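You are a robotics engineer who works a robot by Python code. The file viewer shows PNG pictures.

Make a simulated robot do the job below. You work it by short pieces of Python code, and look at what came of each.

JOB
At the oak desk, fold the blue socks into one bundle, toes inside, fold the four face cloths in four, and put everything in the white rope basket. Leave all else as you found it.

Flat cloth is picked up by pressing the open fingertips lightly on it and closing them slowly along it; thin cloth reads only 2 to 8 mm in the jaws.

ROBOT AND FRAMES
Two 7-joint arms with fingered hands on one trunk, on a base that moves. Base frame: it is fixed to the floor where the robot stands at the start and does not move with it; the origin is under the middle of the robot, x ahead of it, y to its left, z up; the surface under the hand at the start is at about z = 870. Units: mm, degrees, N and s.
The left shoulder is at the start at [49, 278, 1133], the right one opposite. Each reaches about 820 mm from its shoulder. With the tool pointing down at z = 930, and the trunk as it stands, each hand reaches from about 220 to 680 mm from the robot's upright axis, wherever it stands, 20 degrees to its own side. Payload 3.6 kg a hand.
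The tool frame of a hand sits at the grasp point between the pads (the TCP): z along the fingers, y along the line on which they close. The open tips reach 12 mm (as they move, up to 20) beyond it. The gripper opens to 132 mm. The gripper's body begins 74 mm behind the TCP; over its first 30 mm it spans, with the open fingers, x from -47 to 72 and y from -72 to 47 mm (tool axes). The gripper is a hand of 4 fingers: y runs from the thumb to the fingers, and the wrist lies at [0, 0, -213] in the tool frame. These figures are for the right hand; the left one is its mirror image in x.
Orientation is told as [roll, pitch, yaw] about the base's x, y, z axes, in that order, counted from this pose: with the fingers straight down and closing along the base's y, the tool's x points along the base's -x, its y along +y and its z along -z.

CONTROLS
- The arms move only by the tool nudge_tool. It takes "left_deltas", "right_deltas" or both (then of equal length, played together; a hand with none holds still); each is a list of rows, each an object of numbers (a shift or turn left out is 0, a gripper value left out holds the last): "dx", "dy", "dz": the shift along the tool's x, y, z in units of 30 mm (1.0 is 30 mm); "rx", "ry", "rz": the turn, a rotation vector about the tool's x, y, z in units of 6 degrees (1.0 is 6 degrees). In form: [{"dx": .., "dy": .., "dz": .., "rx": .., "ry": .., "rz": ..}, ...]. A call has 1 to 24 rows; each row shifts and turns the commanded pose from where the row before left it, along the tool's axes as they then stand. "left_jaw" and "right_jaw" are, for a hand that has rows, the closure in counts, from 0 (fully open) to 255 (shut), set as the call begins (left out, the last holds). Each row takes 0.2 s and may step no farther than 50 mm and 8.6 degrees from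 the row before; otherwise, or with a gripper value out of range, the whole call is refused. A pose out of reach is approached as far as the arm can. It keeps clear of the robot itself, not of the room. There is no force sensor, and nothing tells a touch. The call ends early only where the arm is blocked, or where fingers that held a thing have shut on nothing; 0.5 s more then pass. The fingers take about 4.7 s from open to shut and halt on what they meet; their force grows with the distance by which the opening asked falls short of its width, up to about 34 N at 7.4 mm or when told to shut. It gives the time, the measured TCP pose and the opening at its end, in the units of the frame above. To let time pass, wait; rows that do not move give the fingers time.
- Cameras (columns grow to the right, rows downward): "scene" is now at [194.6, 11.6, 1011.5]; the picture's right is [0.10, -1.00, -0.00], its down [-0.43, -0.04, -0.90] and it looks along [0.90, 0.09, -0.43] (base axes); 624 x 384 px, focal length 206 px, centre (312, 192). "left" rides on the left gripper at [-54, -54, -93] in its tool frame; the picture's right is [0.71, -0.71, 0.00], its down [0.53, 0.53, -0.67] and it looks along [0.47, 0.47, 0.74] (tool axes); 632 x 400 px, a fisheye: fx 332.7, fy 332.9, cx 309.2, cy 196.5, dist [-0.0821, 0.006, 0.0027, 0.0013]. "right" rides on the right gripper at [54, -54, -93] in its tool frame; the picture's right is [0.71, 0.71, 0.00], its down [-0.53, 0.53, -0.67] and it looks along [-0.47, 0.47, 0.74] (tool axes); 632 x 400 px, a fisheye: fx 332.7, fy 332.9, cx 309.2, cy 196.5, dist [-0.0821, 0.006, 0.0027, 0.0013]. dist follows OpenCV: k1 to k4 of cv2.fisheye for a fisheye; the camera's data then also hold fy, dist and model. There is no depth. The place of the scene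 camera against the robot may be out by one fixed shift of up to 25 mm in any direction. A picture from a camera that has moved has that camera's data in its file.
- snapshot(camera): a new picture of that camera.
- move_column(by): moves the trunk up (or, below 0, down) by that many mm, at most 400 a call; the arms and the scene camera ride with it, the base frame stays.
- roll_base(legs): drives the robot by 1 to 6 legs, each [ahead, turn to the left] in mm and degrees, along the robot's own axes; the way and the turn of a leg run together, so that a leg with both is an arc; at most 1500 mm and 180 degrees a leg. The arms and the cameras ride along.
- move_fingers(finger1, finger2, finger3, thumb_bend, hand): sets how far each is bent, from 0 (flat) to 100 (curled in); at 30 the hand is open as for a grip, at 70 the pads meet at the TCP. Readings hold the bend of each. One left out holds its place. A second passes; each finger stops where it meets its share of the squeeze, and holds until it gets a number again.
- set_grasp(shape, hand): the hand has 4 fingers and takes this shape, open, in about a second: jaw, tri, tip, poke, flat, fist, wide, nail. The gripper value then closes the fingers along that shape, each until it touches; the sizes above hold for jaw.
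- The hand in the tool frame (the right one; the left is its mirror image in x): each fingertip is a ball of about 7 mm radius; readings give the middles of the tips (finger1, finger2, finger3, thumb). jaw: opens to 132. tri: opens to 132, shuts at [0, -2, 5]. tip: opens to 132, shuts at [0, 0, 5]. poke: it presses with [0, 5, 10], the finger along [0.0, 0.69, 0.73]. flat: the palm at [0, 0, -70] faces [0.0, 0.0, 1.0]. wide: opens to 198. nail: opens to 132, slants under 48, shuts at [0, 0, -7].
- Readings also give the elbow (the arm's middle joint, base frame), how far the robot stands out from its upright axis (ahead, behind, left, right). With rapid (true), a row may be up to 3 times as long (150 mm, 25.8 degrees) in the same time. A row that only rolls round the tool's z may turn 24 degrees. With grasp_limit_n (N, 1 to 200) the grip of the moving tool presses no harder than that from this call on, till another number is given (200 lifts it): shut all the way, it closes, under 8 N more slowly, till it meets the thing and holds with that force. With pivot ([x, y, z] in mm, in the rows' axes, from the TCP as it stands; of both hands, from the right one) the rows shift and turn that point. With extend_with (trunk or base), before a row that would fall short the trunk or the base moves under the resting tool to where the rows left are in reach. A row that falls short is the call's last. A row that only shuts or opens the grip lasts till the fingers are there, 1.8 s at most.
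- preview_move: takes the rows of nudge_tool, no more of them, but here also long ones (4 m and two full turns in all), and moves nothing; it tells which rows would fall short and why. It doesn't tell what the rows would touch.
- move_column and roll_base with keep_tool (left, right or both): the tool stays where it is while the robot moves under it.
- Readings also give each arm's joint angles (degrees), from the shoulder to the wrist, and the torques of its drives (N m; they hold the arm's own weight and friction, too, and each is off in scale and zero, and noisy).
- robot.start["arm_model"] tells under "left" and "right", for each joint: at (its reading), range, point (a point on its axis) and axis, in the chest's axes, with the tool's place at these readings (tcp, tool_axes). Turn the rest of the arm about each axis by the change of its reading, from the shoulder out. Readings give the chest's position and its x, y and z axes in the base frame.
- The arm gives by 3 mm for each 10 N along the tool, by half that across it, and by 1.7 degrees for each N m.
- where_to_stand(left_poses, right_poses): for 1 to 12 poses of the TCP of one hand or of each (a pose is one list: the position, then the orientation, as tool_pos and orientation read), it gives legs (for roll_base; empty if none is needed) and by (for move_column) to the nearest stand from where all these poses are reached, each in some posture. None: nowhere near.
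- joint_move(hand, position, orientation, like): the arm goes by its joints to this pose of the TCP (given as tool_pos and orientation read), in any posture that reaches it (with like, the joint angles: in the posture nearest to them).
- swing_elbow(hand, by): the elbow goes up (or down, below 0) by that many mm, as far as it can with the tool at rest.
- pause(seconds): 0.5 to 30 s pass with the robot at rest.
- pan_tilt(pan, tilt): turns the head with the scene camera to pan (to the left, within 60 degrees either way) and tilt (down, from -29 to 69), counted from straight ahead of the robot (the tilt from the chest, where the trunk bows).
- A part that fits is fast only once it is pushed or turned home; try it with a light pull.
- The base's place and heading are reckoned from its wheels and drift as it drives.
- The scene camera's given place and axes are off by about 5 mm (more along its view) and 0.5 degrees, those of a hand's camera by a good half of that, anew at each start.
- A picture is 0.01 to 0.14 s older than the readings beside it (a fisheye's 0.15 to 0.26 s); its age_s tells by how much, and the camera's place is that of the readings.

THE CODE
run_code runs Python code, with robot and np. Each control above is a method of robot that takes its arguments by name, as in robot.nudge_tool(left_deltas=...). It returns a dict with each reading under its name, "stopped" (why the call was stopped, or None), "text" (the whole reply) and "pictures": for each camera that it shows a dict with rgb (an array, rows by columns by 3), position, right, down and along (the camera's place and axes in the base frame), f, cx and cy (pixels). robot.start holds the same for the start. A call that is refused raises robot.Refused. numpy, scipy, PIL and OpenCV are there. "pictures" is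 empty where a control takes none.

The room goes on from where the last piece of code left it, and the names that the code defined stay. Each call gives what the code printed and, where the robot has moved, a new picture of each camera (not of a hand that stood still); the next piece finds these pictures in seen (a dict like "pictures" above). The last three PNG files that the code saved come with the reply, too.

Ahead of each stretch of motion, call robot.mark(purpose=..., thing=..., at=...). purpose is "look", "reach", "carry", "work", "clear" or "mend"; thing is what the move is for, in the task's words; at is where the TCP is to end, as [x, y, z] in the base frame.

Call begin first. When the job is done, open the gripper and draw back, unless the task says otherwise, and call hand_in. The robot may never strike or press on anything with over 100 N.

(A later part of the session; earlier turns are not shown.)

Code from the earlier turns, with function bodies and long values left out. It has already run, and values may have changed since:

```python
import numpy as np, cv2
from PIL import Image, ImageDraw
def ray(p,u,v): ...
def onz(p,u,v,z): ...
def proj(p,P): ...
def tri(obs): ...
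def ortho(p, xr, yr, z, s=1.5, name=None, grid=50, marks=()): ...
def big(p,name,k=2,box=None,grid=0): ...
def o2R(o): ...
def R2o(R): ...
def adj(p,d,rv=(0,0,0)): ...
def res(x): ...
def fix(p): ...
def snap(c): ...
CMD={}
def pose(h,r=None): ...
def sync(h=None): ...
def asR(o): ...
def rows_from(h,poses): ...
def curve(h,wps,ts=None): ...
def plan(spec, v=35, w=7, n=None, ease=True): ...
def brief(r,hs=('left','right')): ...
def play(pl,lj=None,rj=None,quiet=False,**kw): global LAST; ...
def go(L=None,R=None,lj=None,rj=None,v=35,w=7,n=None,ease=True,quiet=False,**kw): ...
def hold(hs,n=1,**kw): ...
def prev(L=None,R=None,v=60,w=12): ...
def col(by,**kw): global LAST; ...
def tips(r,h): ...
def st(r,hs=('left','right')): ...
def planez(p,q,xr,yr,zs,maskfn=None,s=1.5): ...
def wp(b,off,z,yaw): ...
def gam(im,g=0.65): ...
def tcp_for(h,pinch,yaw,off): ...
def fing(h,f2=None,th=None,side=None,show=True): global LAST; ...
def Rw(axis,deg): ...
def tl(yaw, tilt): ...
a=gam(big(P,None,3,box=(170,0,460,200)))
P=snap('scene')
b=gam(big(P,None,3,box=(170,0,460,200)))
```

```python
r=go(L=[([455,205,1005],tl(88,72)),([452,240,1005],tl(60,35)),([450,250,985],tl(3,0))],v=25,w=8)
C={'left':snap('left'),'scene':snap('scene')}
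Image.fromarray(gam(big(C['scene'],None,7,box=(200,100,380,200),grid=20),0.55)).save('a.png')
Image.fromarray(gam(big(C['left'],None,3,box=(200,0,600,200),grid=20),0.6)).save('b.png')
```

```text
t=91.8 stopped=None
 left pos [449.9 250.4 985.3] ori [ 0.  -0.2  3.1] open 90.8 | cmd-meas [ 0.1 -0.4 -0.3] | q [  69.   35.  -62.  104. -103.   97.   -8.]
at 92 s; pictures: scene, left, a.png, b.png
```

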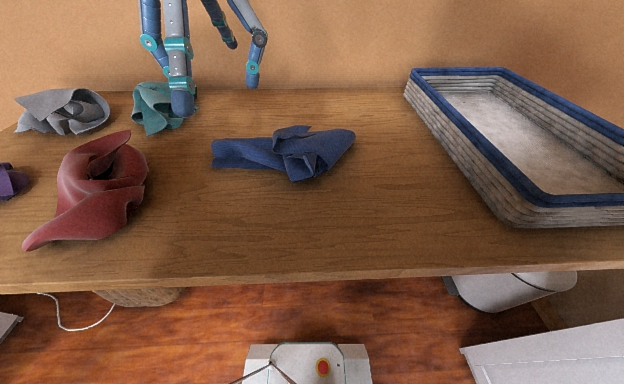

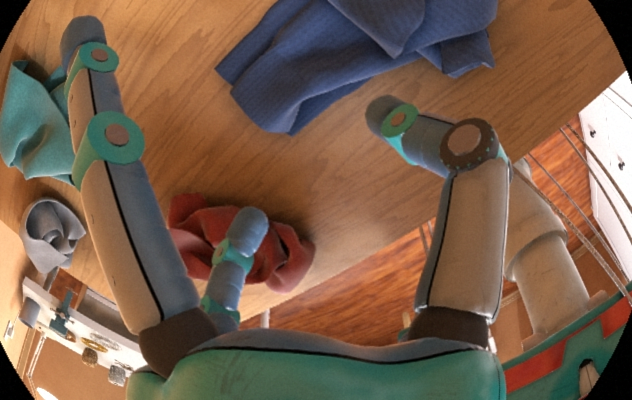

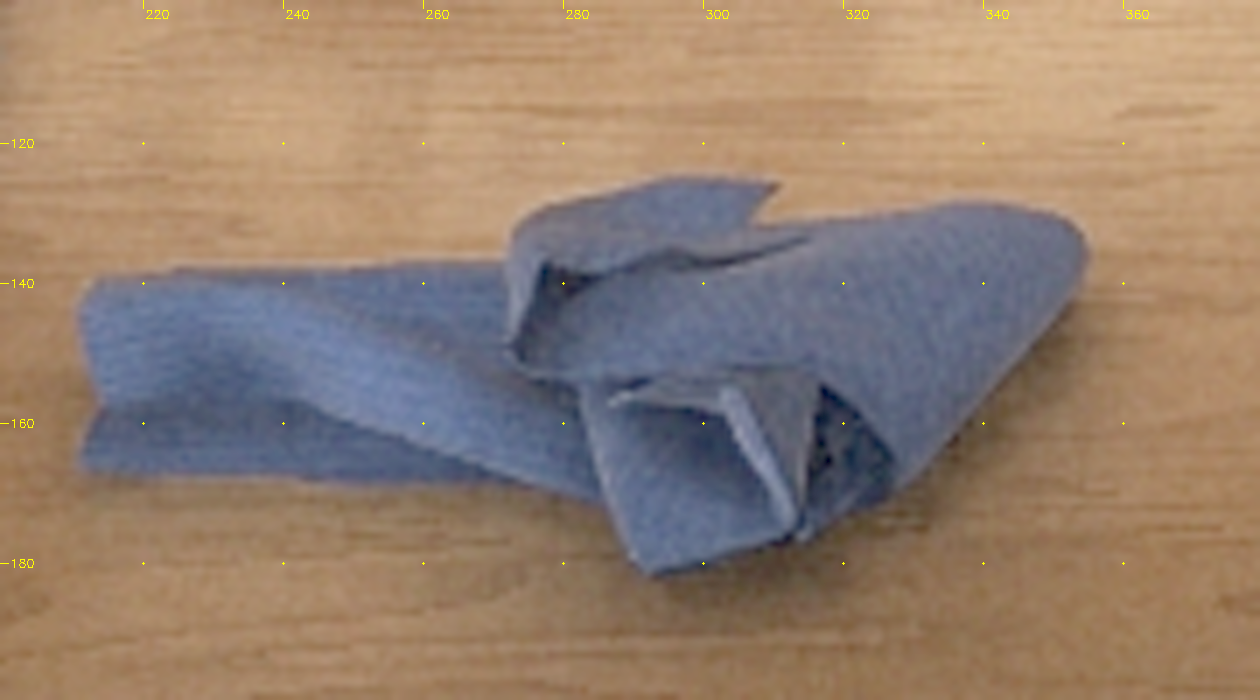

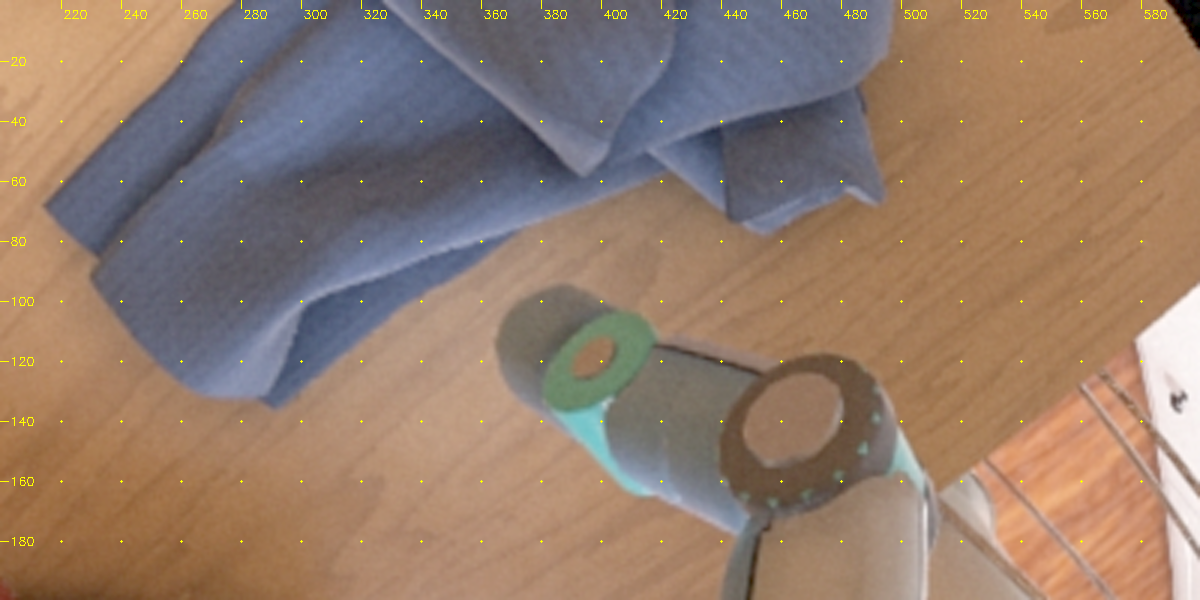

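```python
def touch(h,xy,z0,step=1.5,thr=2.2,zmin=872,R=None,verbose=True):
    # go down in small steps until the measured pose lags the commanded one
    z=z0
    while True:
        r=play({h:[(np.array([xy[0],xy[1],z],float),CMD[h][1] if R is None else R)]},quiet=True)
        lag=r[h+'_tool_pos'][2]-z
        if verbose: print('  z %.1f meas %.1f lag %.1f tq0 %.1f'%(z,r[h+'_tool_pos'][2],lag,r[h+'_joint torques'][0]))
        if lag>thr or z-step<zmin: return r
        z-=step
robot.mark(purpose='mend',thing='the cuffs of both socks',at=[463,283,883])
r=go(L=[[460,278,930,0,0,3],[463,283,895,0,0,3],[463,283,882,0,0,3]],lj=185,v=16,quiet=True); st(r,['left'])
if r['left_tool_pos'][2]-882<2.2: r=touch('left',[463,283],880.5)
```

```text
left cmd z 882.0 meas [462.5 282.6 883.6] ori [ 0.  -0.1  3.1] open 36.1 tips [ 0.3 25.2  4.8] [  0.3 -23.5   4.3] tq [10.51, 3.6, 4.01, 0.57, -0.26, 0.04, -0.04]
  z 880.5 meas 882.8 lag 2.3 tq0 10.7
at 95 s; pictures: scene, left
```

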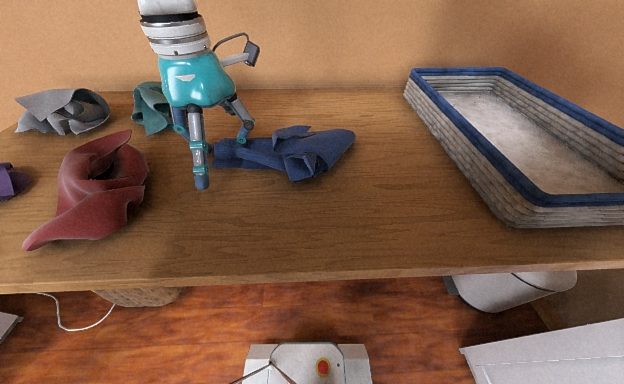

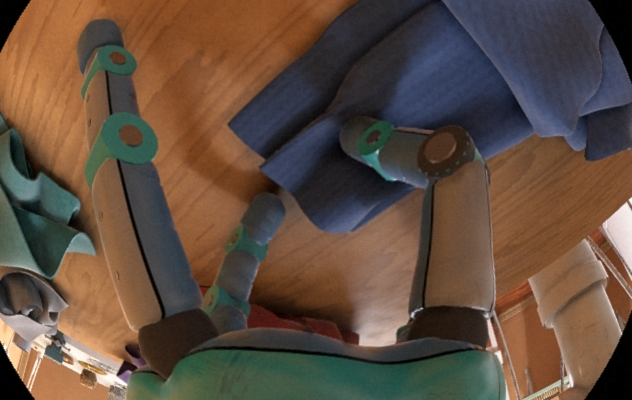

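```python
r=play({'left':[(np.array([463,283,879.8]),CMD['left'][1])]*7},lj=255,quiet=True); st(r,['left']); print(r['left_fingertips'],r['left_bend'])
```

```text
left cmd z 879.8 meas [462.8 282.7 882.8] ori [ 0.  -0.2  3.1] open 4.0 tips [0.4 1.4 7.6] [ -0.4 -11.4   3.6] tq [10.19, 3.19, 3.71, 0.56, -0.15, 0.01, 0.01]
[[-81.7, -0.6, 0.9], [0.4, 1.4, 7.6], [75.1, -0.1, 3.5], [-0.4, -11.4, 3.6]] [19.0, 71.0, 27.0, 65.0]
at 98 s; pictures: scene, left
```

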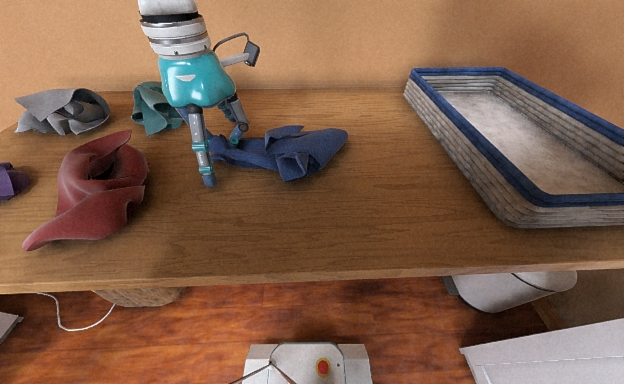

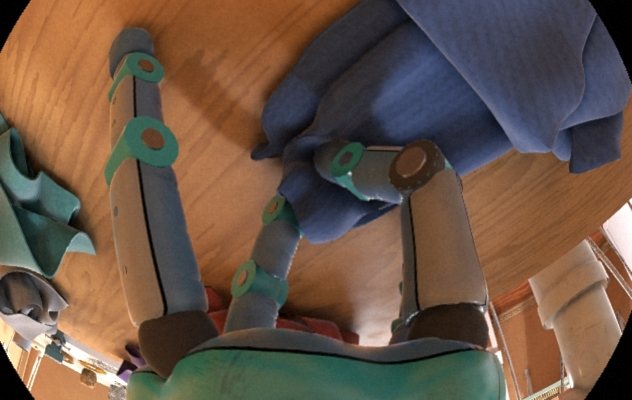

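```python
robot.mark(purpose='mend',thing='lift the pair of socks to hang straight',at=[450,170,1300])
r=go(L=[[462,278,905,0,0,3],[458,235,985,-10,0,3]],v=20)
P=snap('scene'); Image.fromarray(gam(big(P,None,4,box=(150,0,440,200)))).save('a.png')
```

```text
t=100.2 stopped=None
 left pos [457.8 235.2 985.8] ori [-10.1   0.1   3.1] open 4.0 | cmd-meas [ 0.2 -0.2 -0.8] | q [  65.   37.  -58.  104. -103.   90.  -12.]
at 101 s; pictures: scene, left, a.png
```

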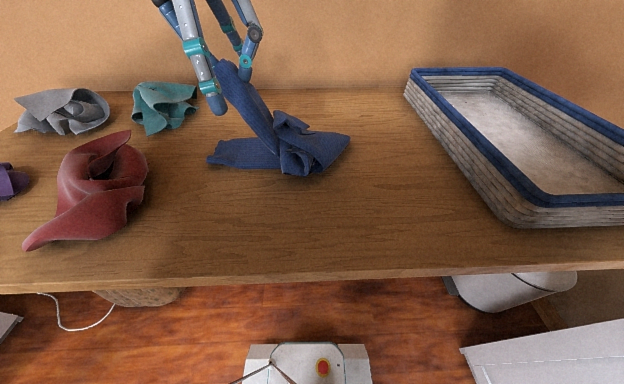

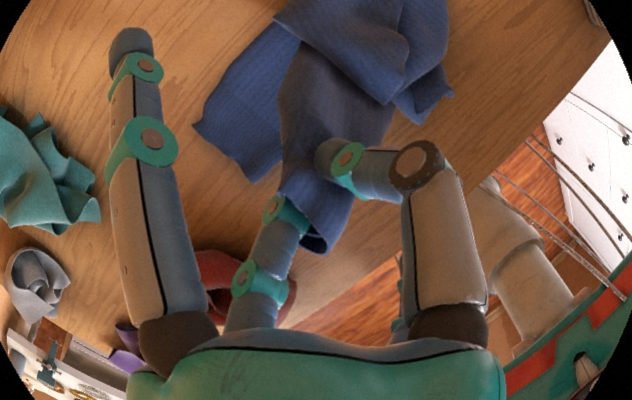

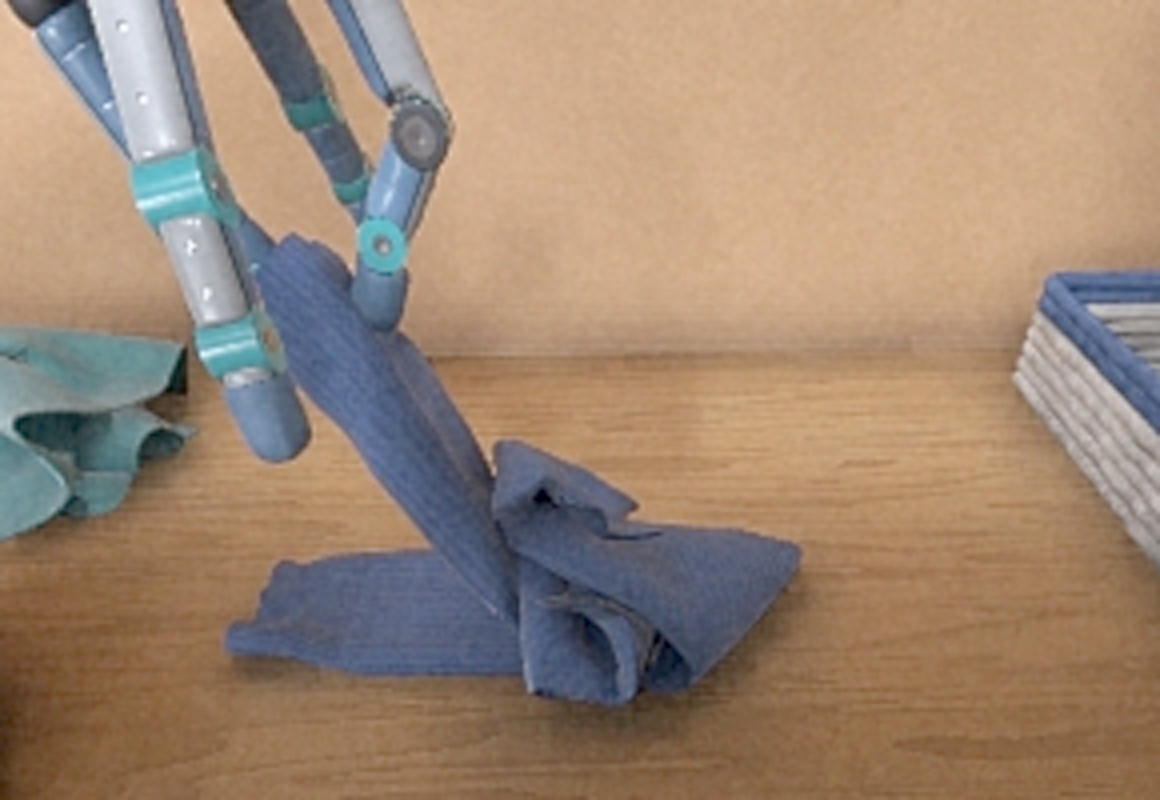

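```python
Lw=[[448,160,1070,-20,0,3],[410,80,1130,-32,0,3],[385,45,1210,-45,0,3],[385,45,1300,-55,0,3]]
Rr=[[395,-160,1085,0,0,0],[390,-220,1095,0,0,0],[385,-250,1100,0,0,0],[385,-260,1100,0,0,0]]
prev(L=Lw,R=Rr)
r=go(L=Lw,R=Rr,v=28)
P=snap('scene'); Image.fromarray(gam(big(P,None,4,box=(170,0,480,260)))).save('a.png')
```

```text
every row is in reach
left fingertips at the last pose, as now bent (base frame): [[468.0, 49.0, 1300.0], [385.0, 41.0, 1296.0], [310.0, 38.0, 1298.0], [385.0, 35.0, 1308.0]]
right fingertips at the last pose, as now bent (base frame): [[292.0, -260.0, 1107.0], [384.0, -230.0, 1096.0], [480.0, -260.0, 1110.0], [384.0, -290.0, 1096.0]]
t=104.7 stopped=None
 left pos [ 385.4   45.1 1300.5] ori [-55.1   0.2   3.2] open 3.9 | cmd-meas [-0.4 -0.1 -0.5] | q [ 82.  20. -31. 107. -97.  78.  11.]
 right pos [ 383.5 -260.2 1100.5] ori [0.  0.2 0. ] open 46.2 | cmd-meas [ 1.5  0.2 -0.5] | q [ 51.  95. -39. 120. 102. -93. -49.]
at 105 s; pictures: scene, right, left, a.png
```

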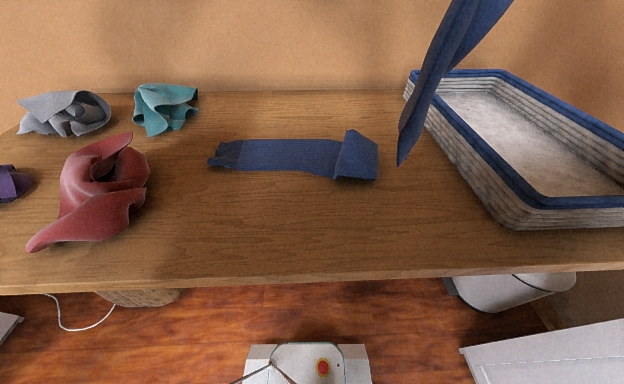

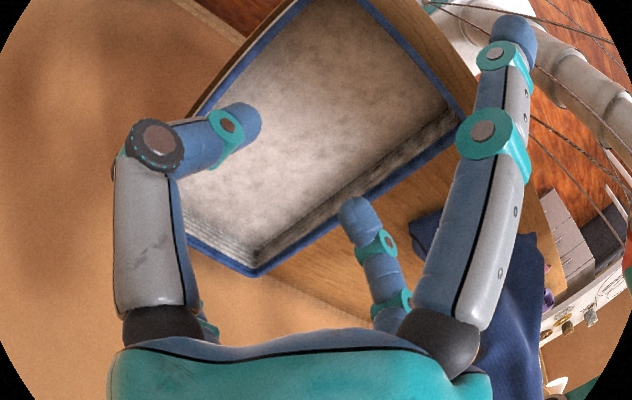

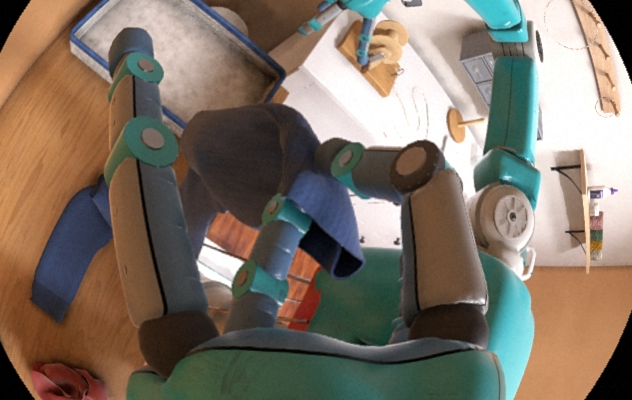

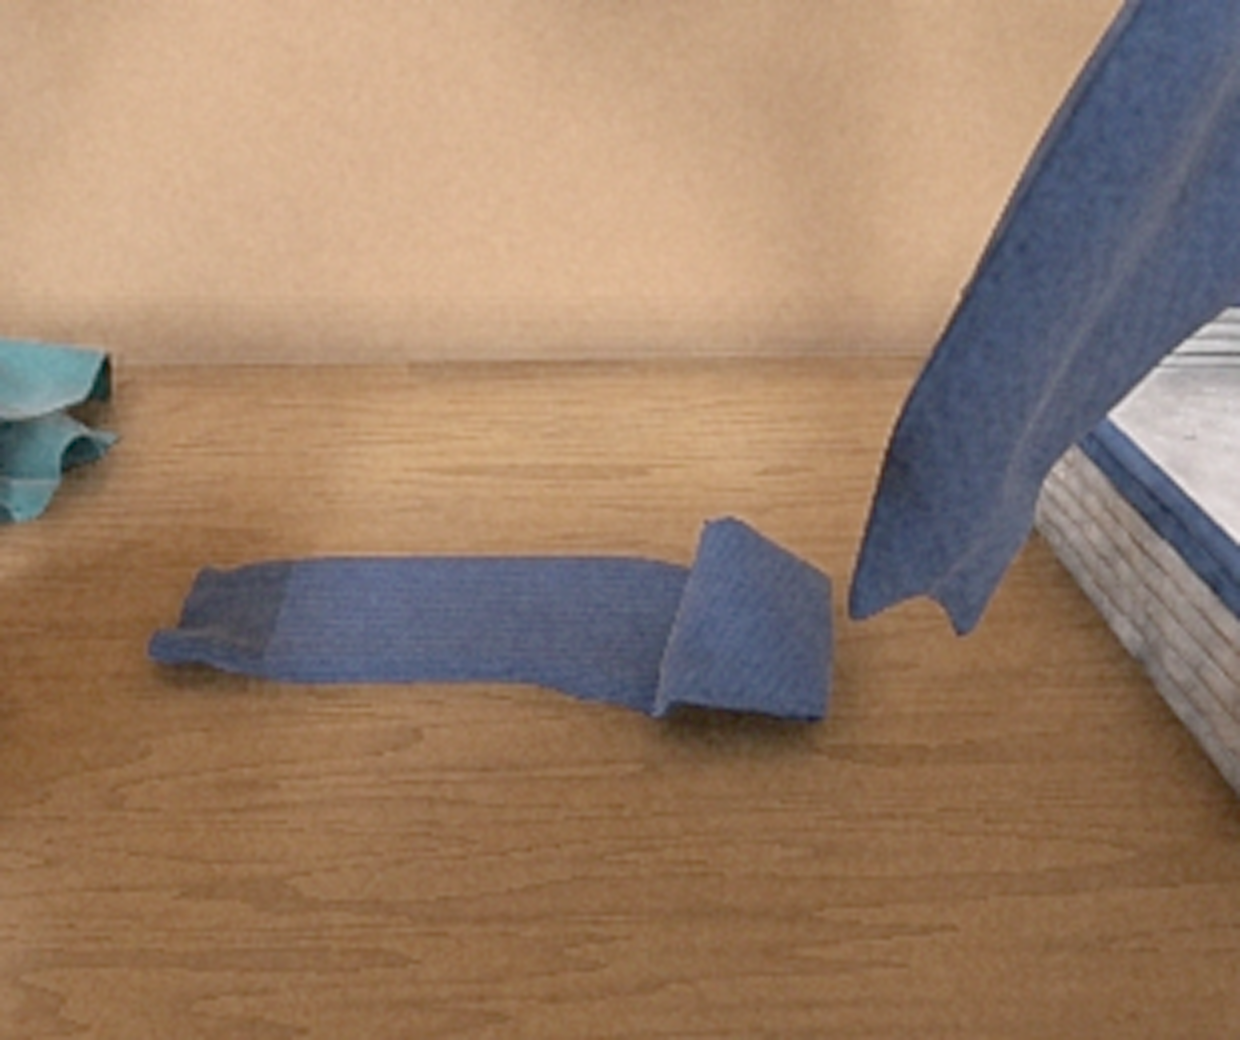

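```python
robot.mark(purpose='mend',thing='lay the upper sock on the lower one again',at=[460,287,890])
r=go(L=[[395,55,1235,-48,0,0],[435,135,1085,-28,0,0],[458,235,955,-8,0,2],[461,285,900,0,0,3]],v=28)
P=snap('scene'); Image.fromarray(gam(big(P,None,4,box=(170,50,480,260)))).save('a.png')
```

```text
t=110.5 stopped=None
 left pos [460.4 285.3 899.6] ori [-0.1  0.1  3.1] open 4.0 | cmd-meas [ 0.6 -0.3  0.4] | q [  60.   37.  -66.  100. -111.   89.  -16.]
at 111 s; pictures: scene, left, a.png
```

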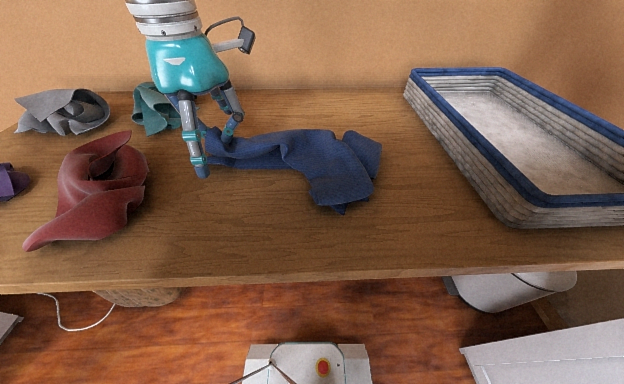

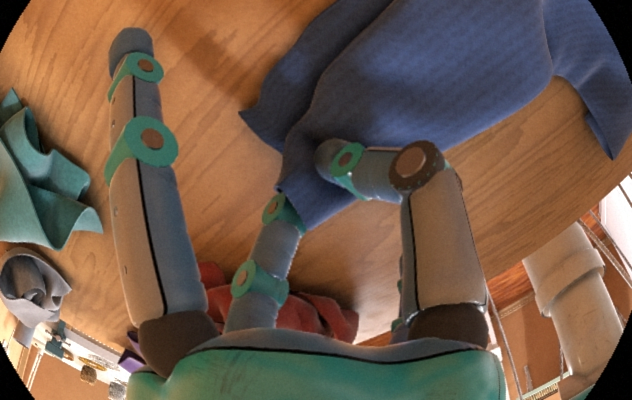

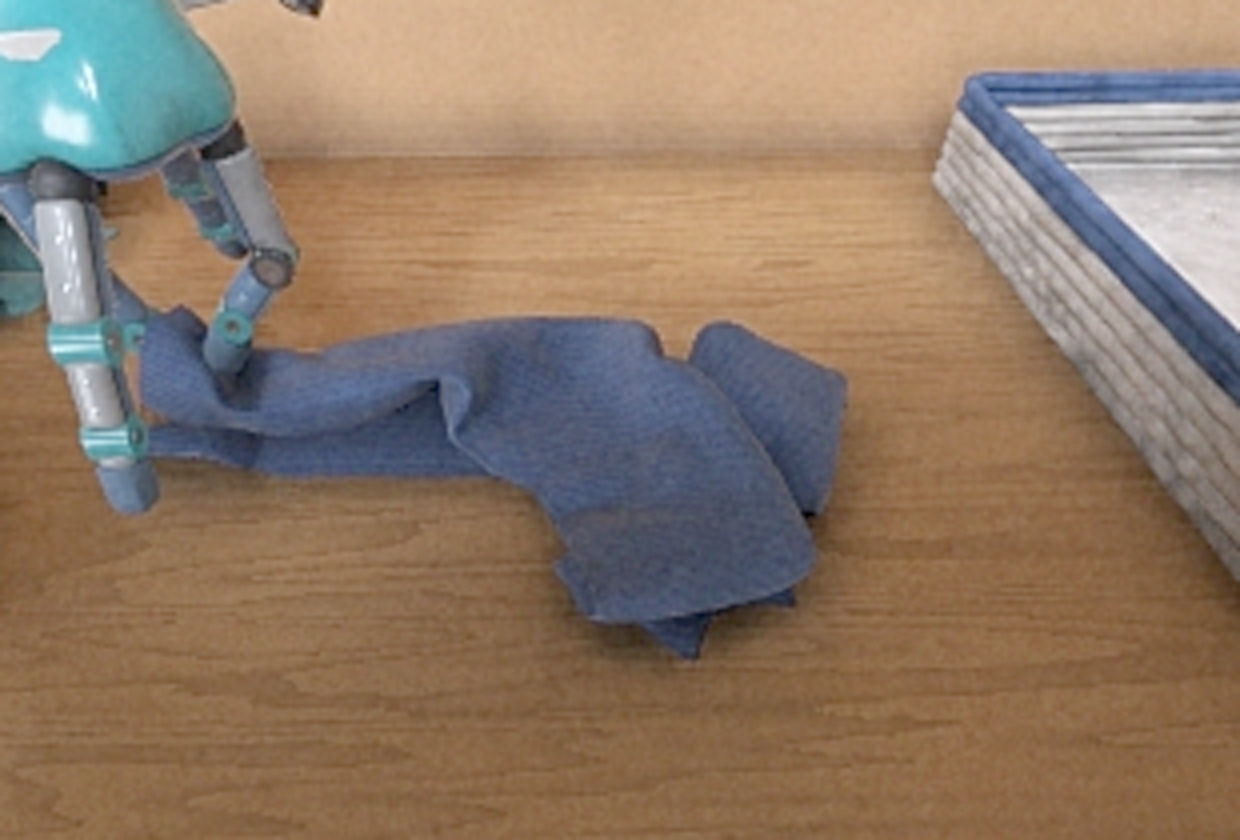

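```python
print(onz(snap('left'),239,113,872))
r=go(L=[[461,287,891,0,0,3]],v=10,quiet=True)
r=go(L=[[461,264,893,0,0,3]],lj=170,n=8,ease=False,quiet=True); st(r,['left'])
```

```text
[491.5 295.7 872. ]
  left cmd z 893.0 meas [460.7 264.1 893.2] ori [-0.2  0.1  3.1] open 43.9 tips [ 0.  29.4  4.7] [  0.  -28.9   5.5] tq [12.88, 2.64, 5.15, 1.12, -0.19, -0.09, -0.01]
at 114 s; pictures: scene, left
```

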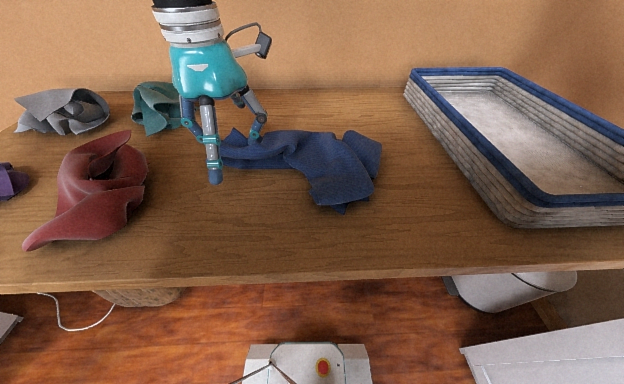

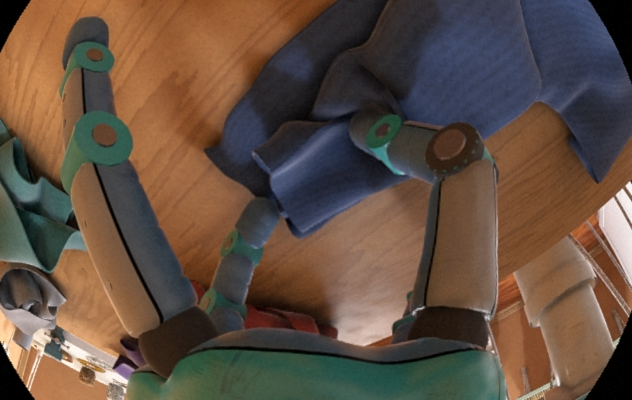

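```python
r=go(L=[[461,254,892,0,0,3],[461,254,880.5,0,0,3]],v=8,quiet=True); st(r,['left'])
a=gam(big(snap('left'),None,3,box=(170,40,500,270)))
r=hold(['left'],n=8,lj=255,quiet=True); st(r,['left']); print(r['left_fingertips'],r['left_bend'])
b=gam(big(snap('left'),None,3,box=(170,40,500,270)))
Image.fromarray(np.vstack([a,b])).save('a.png')
```

```text
left cmd z 880.5 meas [460.7 253.7 883.4] ori [-0.3  0.   3.1] open 44.2 tips [ 0.  29.4  4.7] [ -0.2 -27.8   5.1] tq [10.34, 2.31, 3.65, 0.51, -0.22, -0.13, 0.01]
  left cmd z 880.5 meas [460.9 253.5 883.1] ori [-0.3 -0.1  3.1] open 5.2 tips [0.2 5.9 4.6] [  0.3 -10.8   3.8] tq [10.83, 2.7, 3.8, 0.95, -0.06, 0.05, 0.0]
[[-77.2, 0.2, 2.3], [0.2, 5.9, 4.6], [75.2, -0.1, 3.3], [0.3, -10.8, 3.8]] [26.0, 70.0, 28.0, 67.0]
at 119 s; pictures: scene, left, a.png
```

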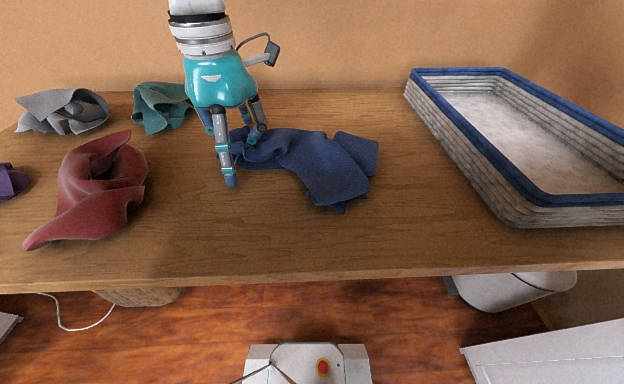

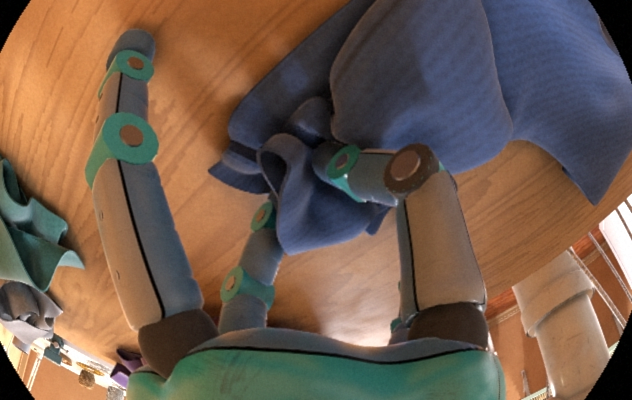

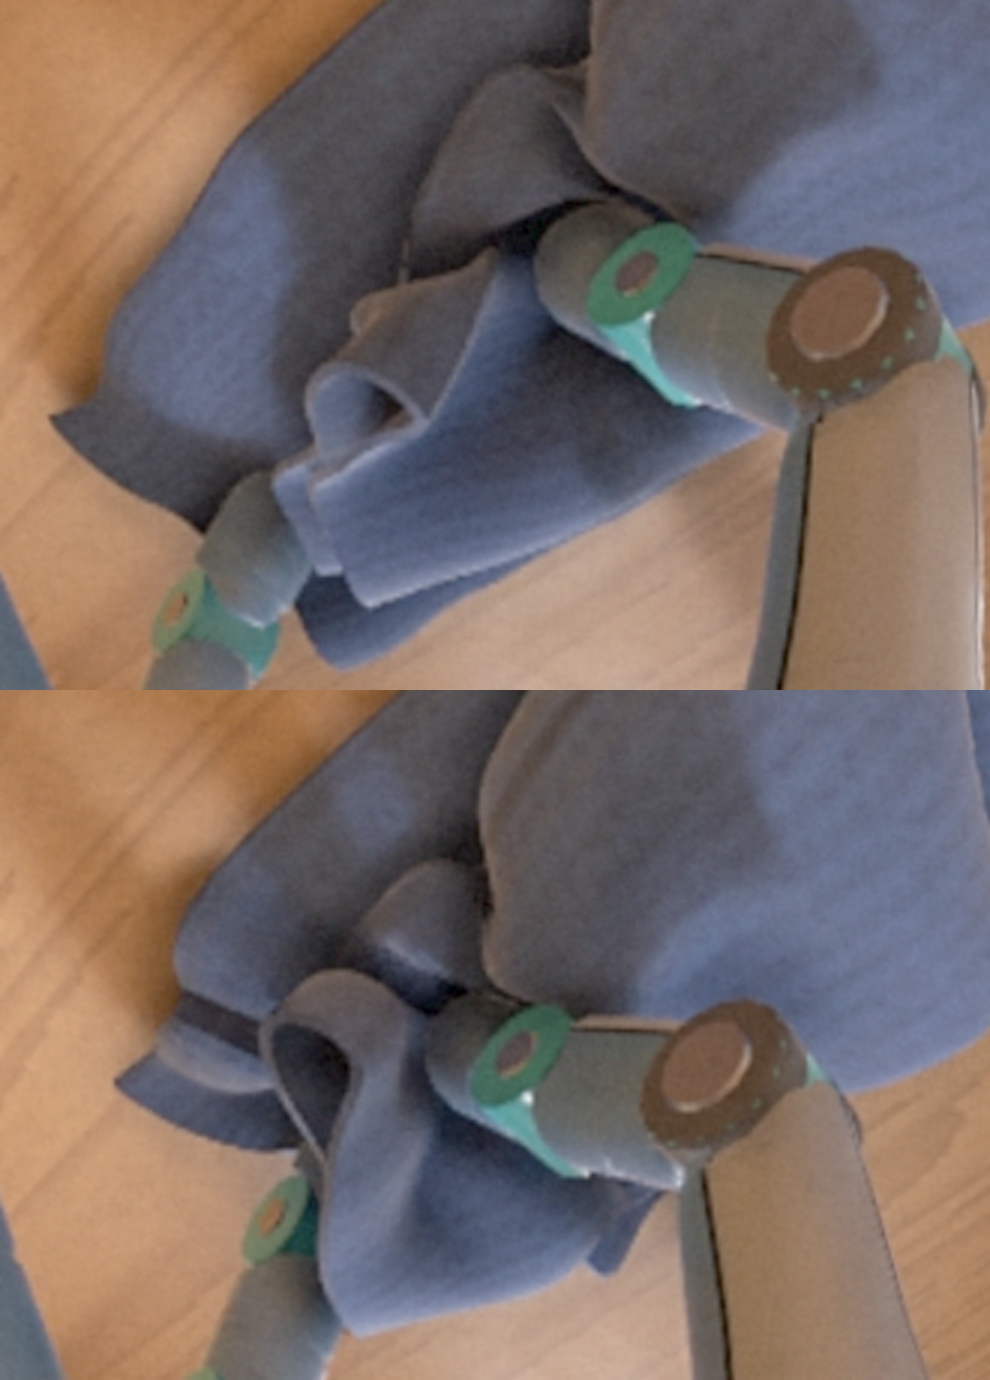

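```python
robot.mark(purpose='mend',thing='lift the pair of socks to hang straight',at=[420,80,1300])
r=go(L=[[460,250,905,0,0,3],[455,210,990,-10,0,0]],v=22,quiet=True)
P=snap('scene'); Image.fromarray(gam(big(P,None,4,box=(170,0,480,260)))).save('a.png')
m=(lambda c:(c[...,2]>c[...,0]+10))(P['rgb'].astype(int)); print(m[150:168,222:245].mean())
```

```text
0.0
at 121 s; pictures: scene, left, a.png
```

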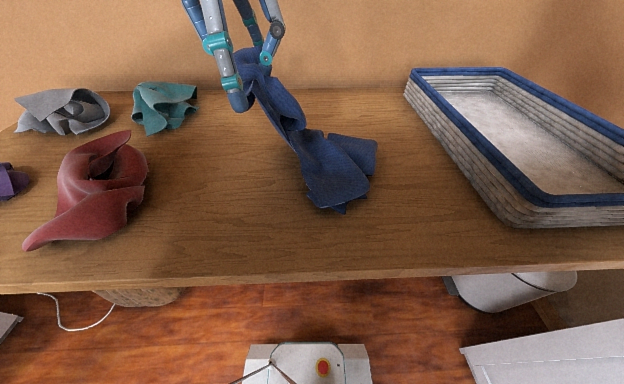

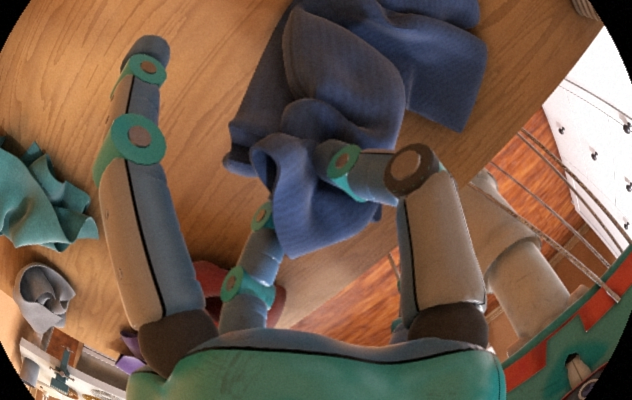

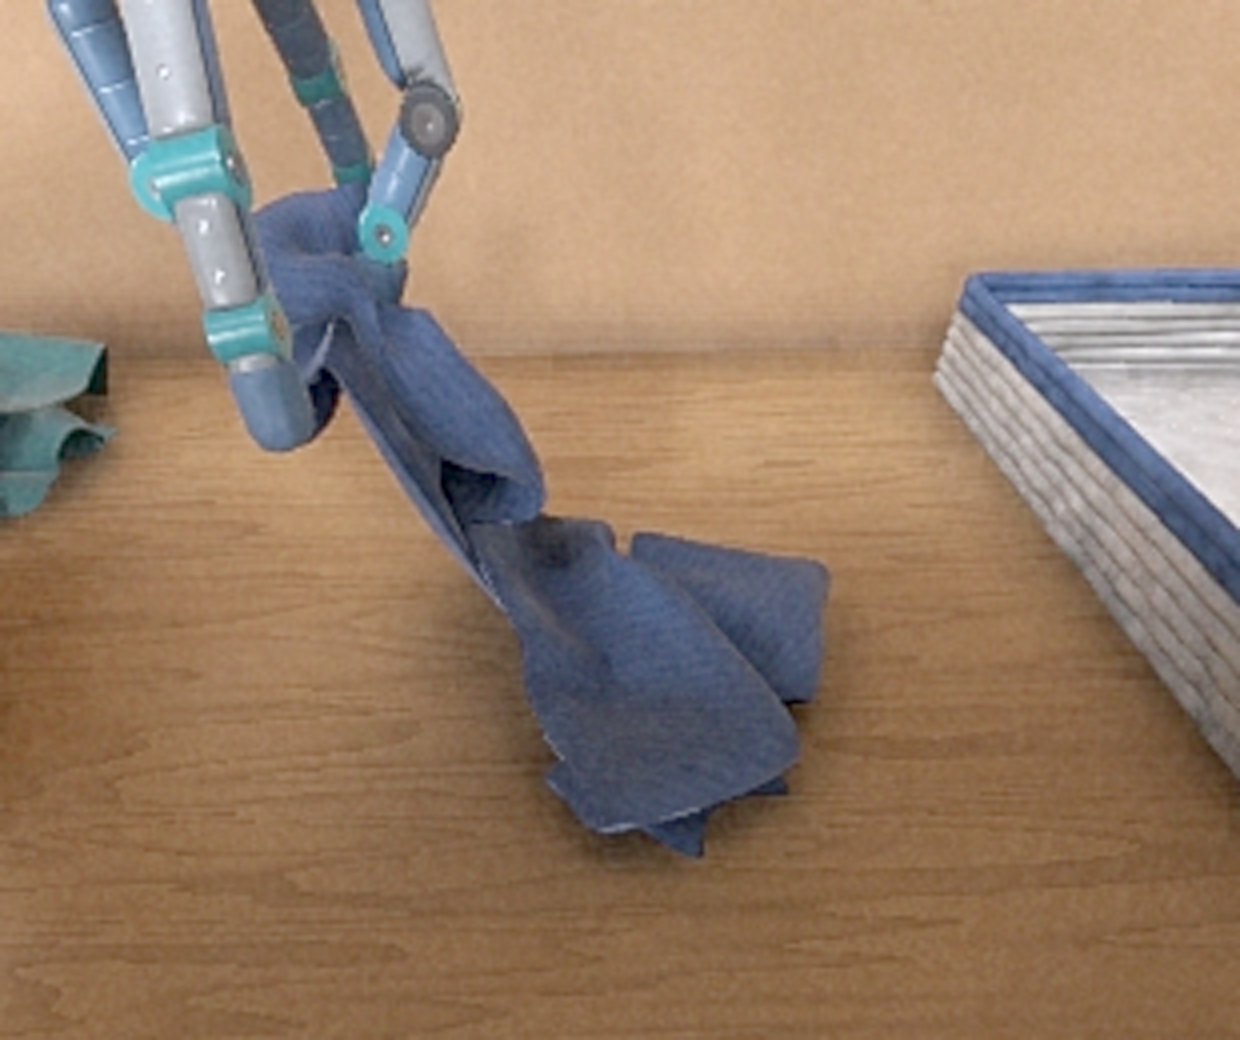

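```python
r=go(L=[[435,130,1090,-22,0,-8],[410,70,1175,-32,0,-15]],v=28,quiet=True)
col(120)
P=snap('scene'); Image.fromarray(gam(big(P,None,4,box=(250,0,560,290),grid=20))).save('a.png')
D={'scene':P,'right':snap('right'),'left':snap('left')}
```

```text
column [-627.0, 49.0] [33.8, 153.1, 1350.0] None
at 127 s; pictures: scene, right, left, a.png
```

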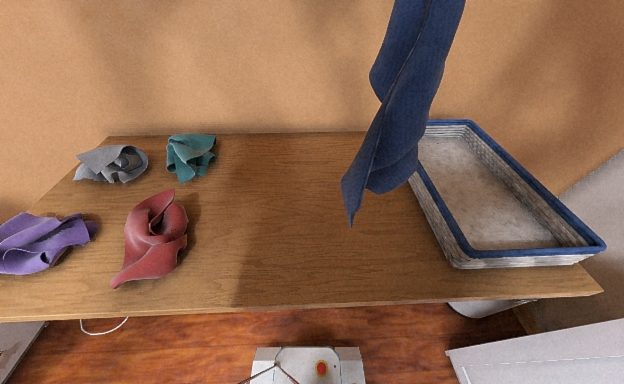

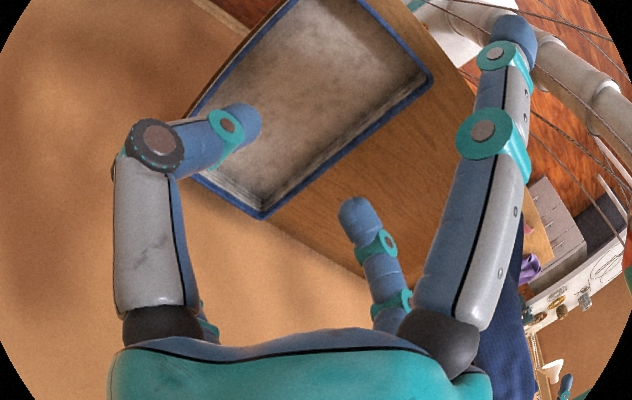

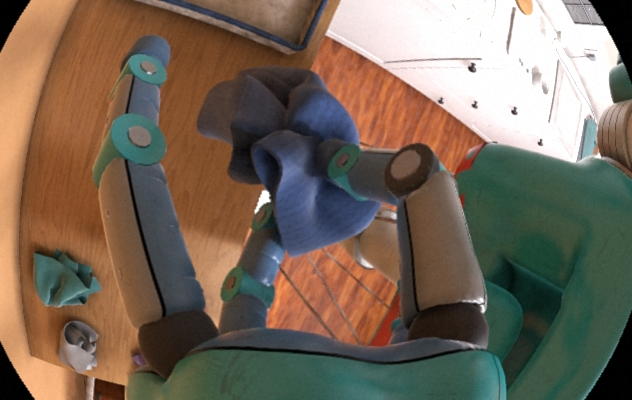

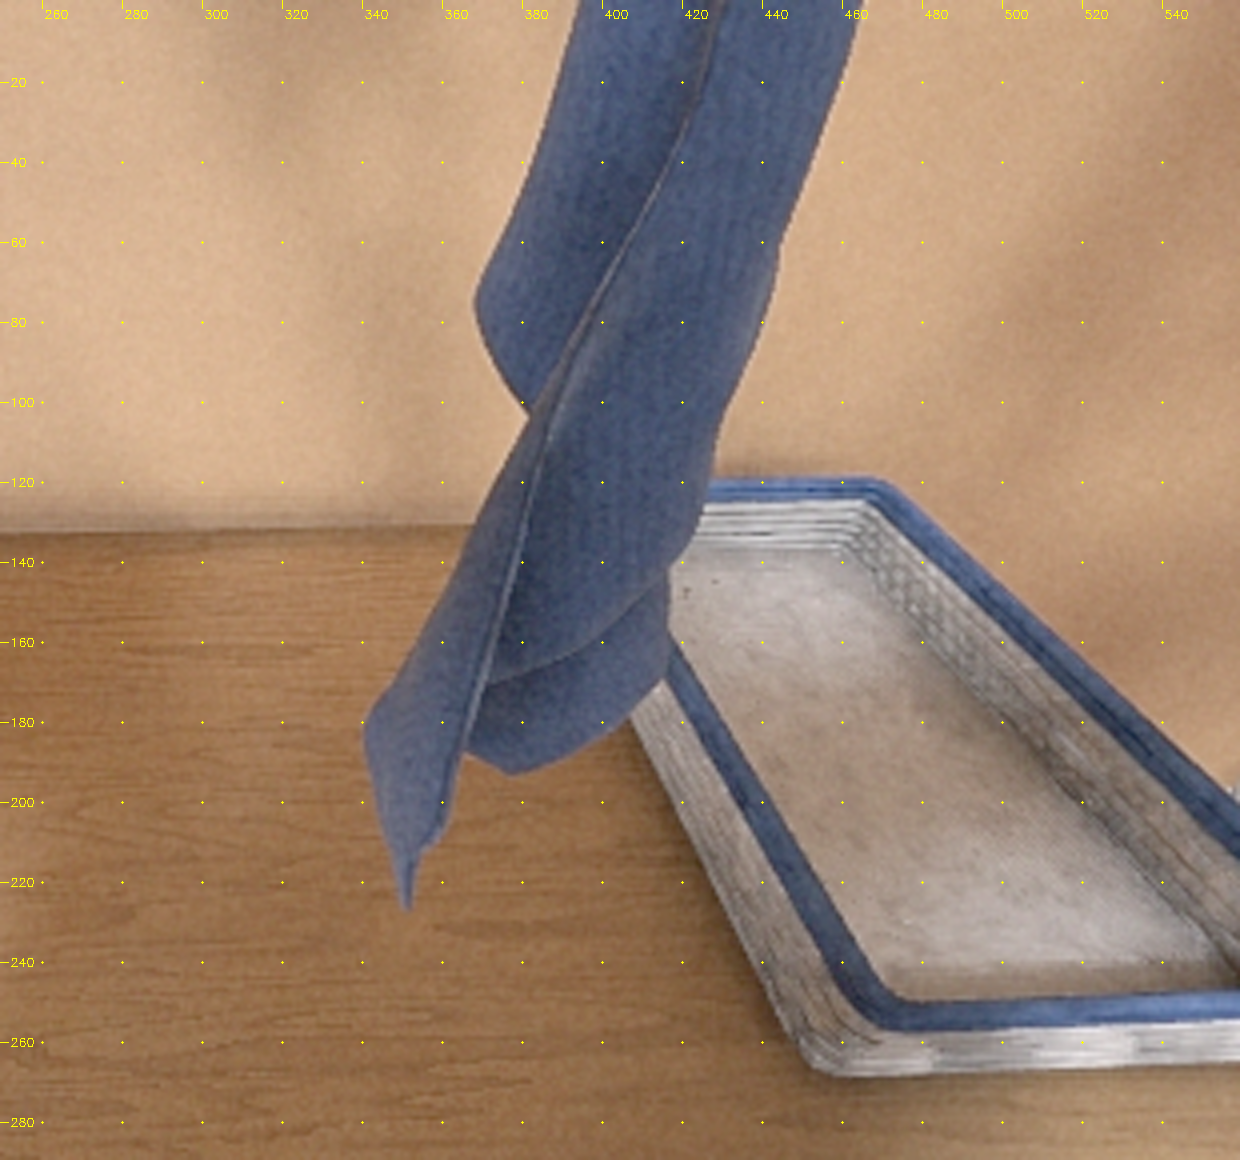

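```python
robot.mark(purpose='look',thing='the hanging feet of the socks',at=[400,-170,1090])
r=go(R=[[400,-170,1090,0,0,45]],v=25)
E={'scene':snap('scene'),'right':snap('right')}
Image.fromarray(gam(big(E['right'],None,3,box=(130,100,500,360),grid=20),0.55)).save('a.png')
```

```text
t=128.7 stopped=None
 right pos [ 401.  -169.8 1090.5] ori [-0.3 -0.1 45. ] open 46.2 | cmd-meas [-1.  -0.2 -0.5] | q [ 42.  70. -44. 122.  78. -94. -78.]
at 129 s; pictures: scene, right, a.png
```

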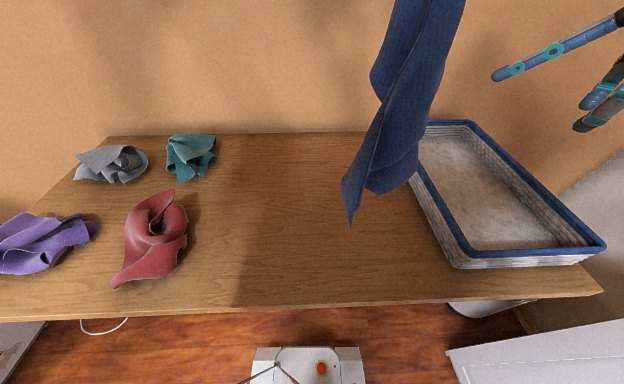

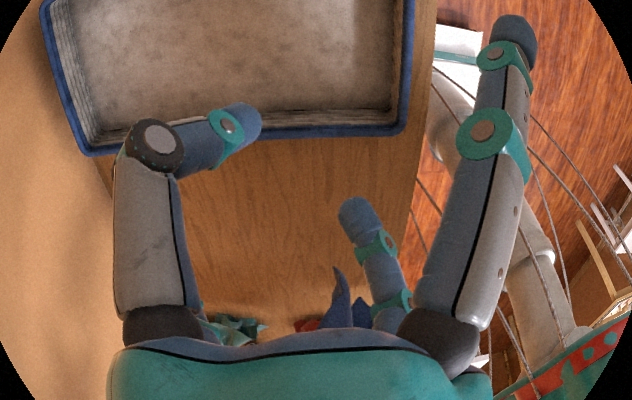

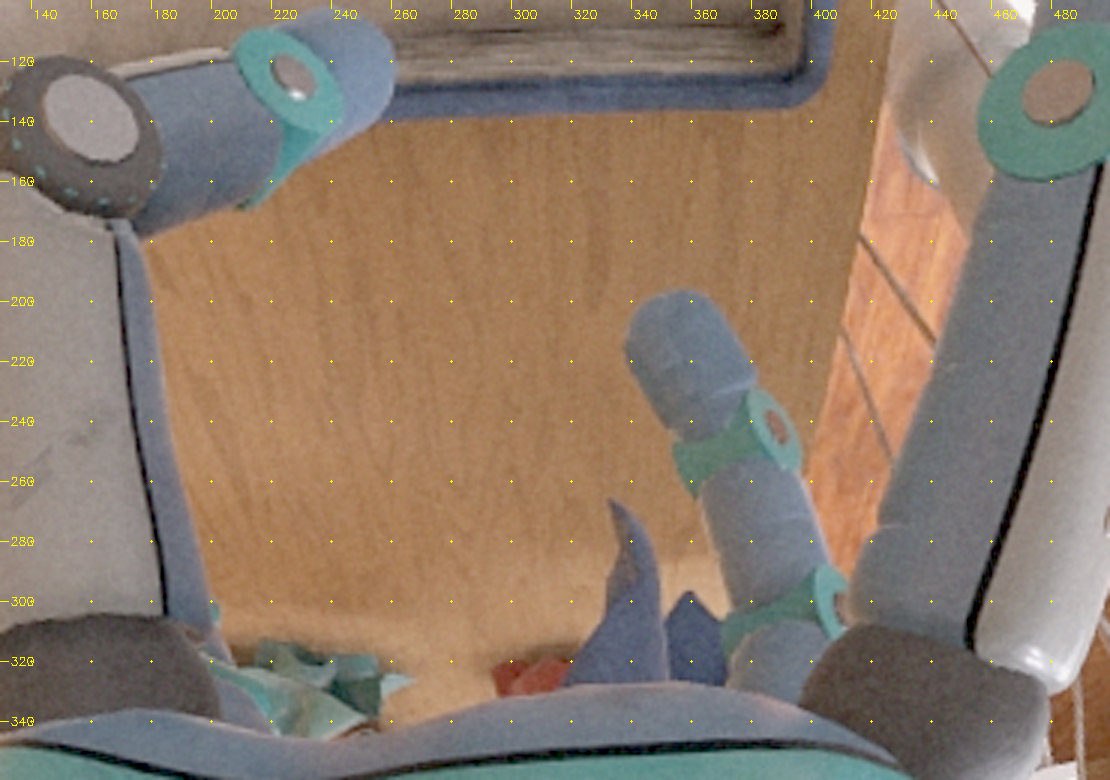

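```python
Rl=Rw([1,0,0],55)@o2R([0,0,45])
prev(R=[([390,-120,1060],Rl)])
r=go(R=[([390,-120,1060],Rl)],v=25,w=8)
E={'scene':snap('scene'),'right':snap('right')}
Image.fromarray(gam(big(E['right'],None,3,box=(130,40,500,360),grid=20),0.55)).save('a.png')
```

```text
every row is in reach
right fingertips at the last pose, as now bent (base frame): [[327.0, -162.0, 1011.0], [370.0, -104.0, 1075.0], [459.0, -89.0, 1122.0], [413.0, -128.0, 1041.0]]
t=131.0 stopped=None
 right pos [ 391.9 -120.1 1061.4] ori [ 44.9 -35.7  29.7] open 46.2 | cmd-meas [-1.9  0.1 -1.4] | q [  11.   64.  -23.  106.  116.  -65. -121.]
at 132 s; pictures: scene, right, a.png
```

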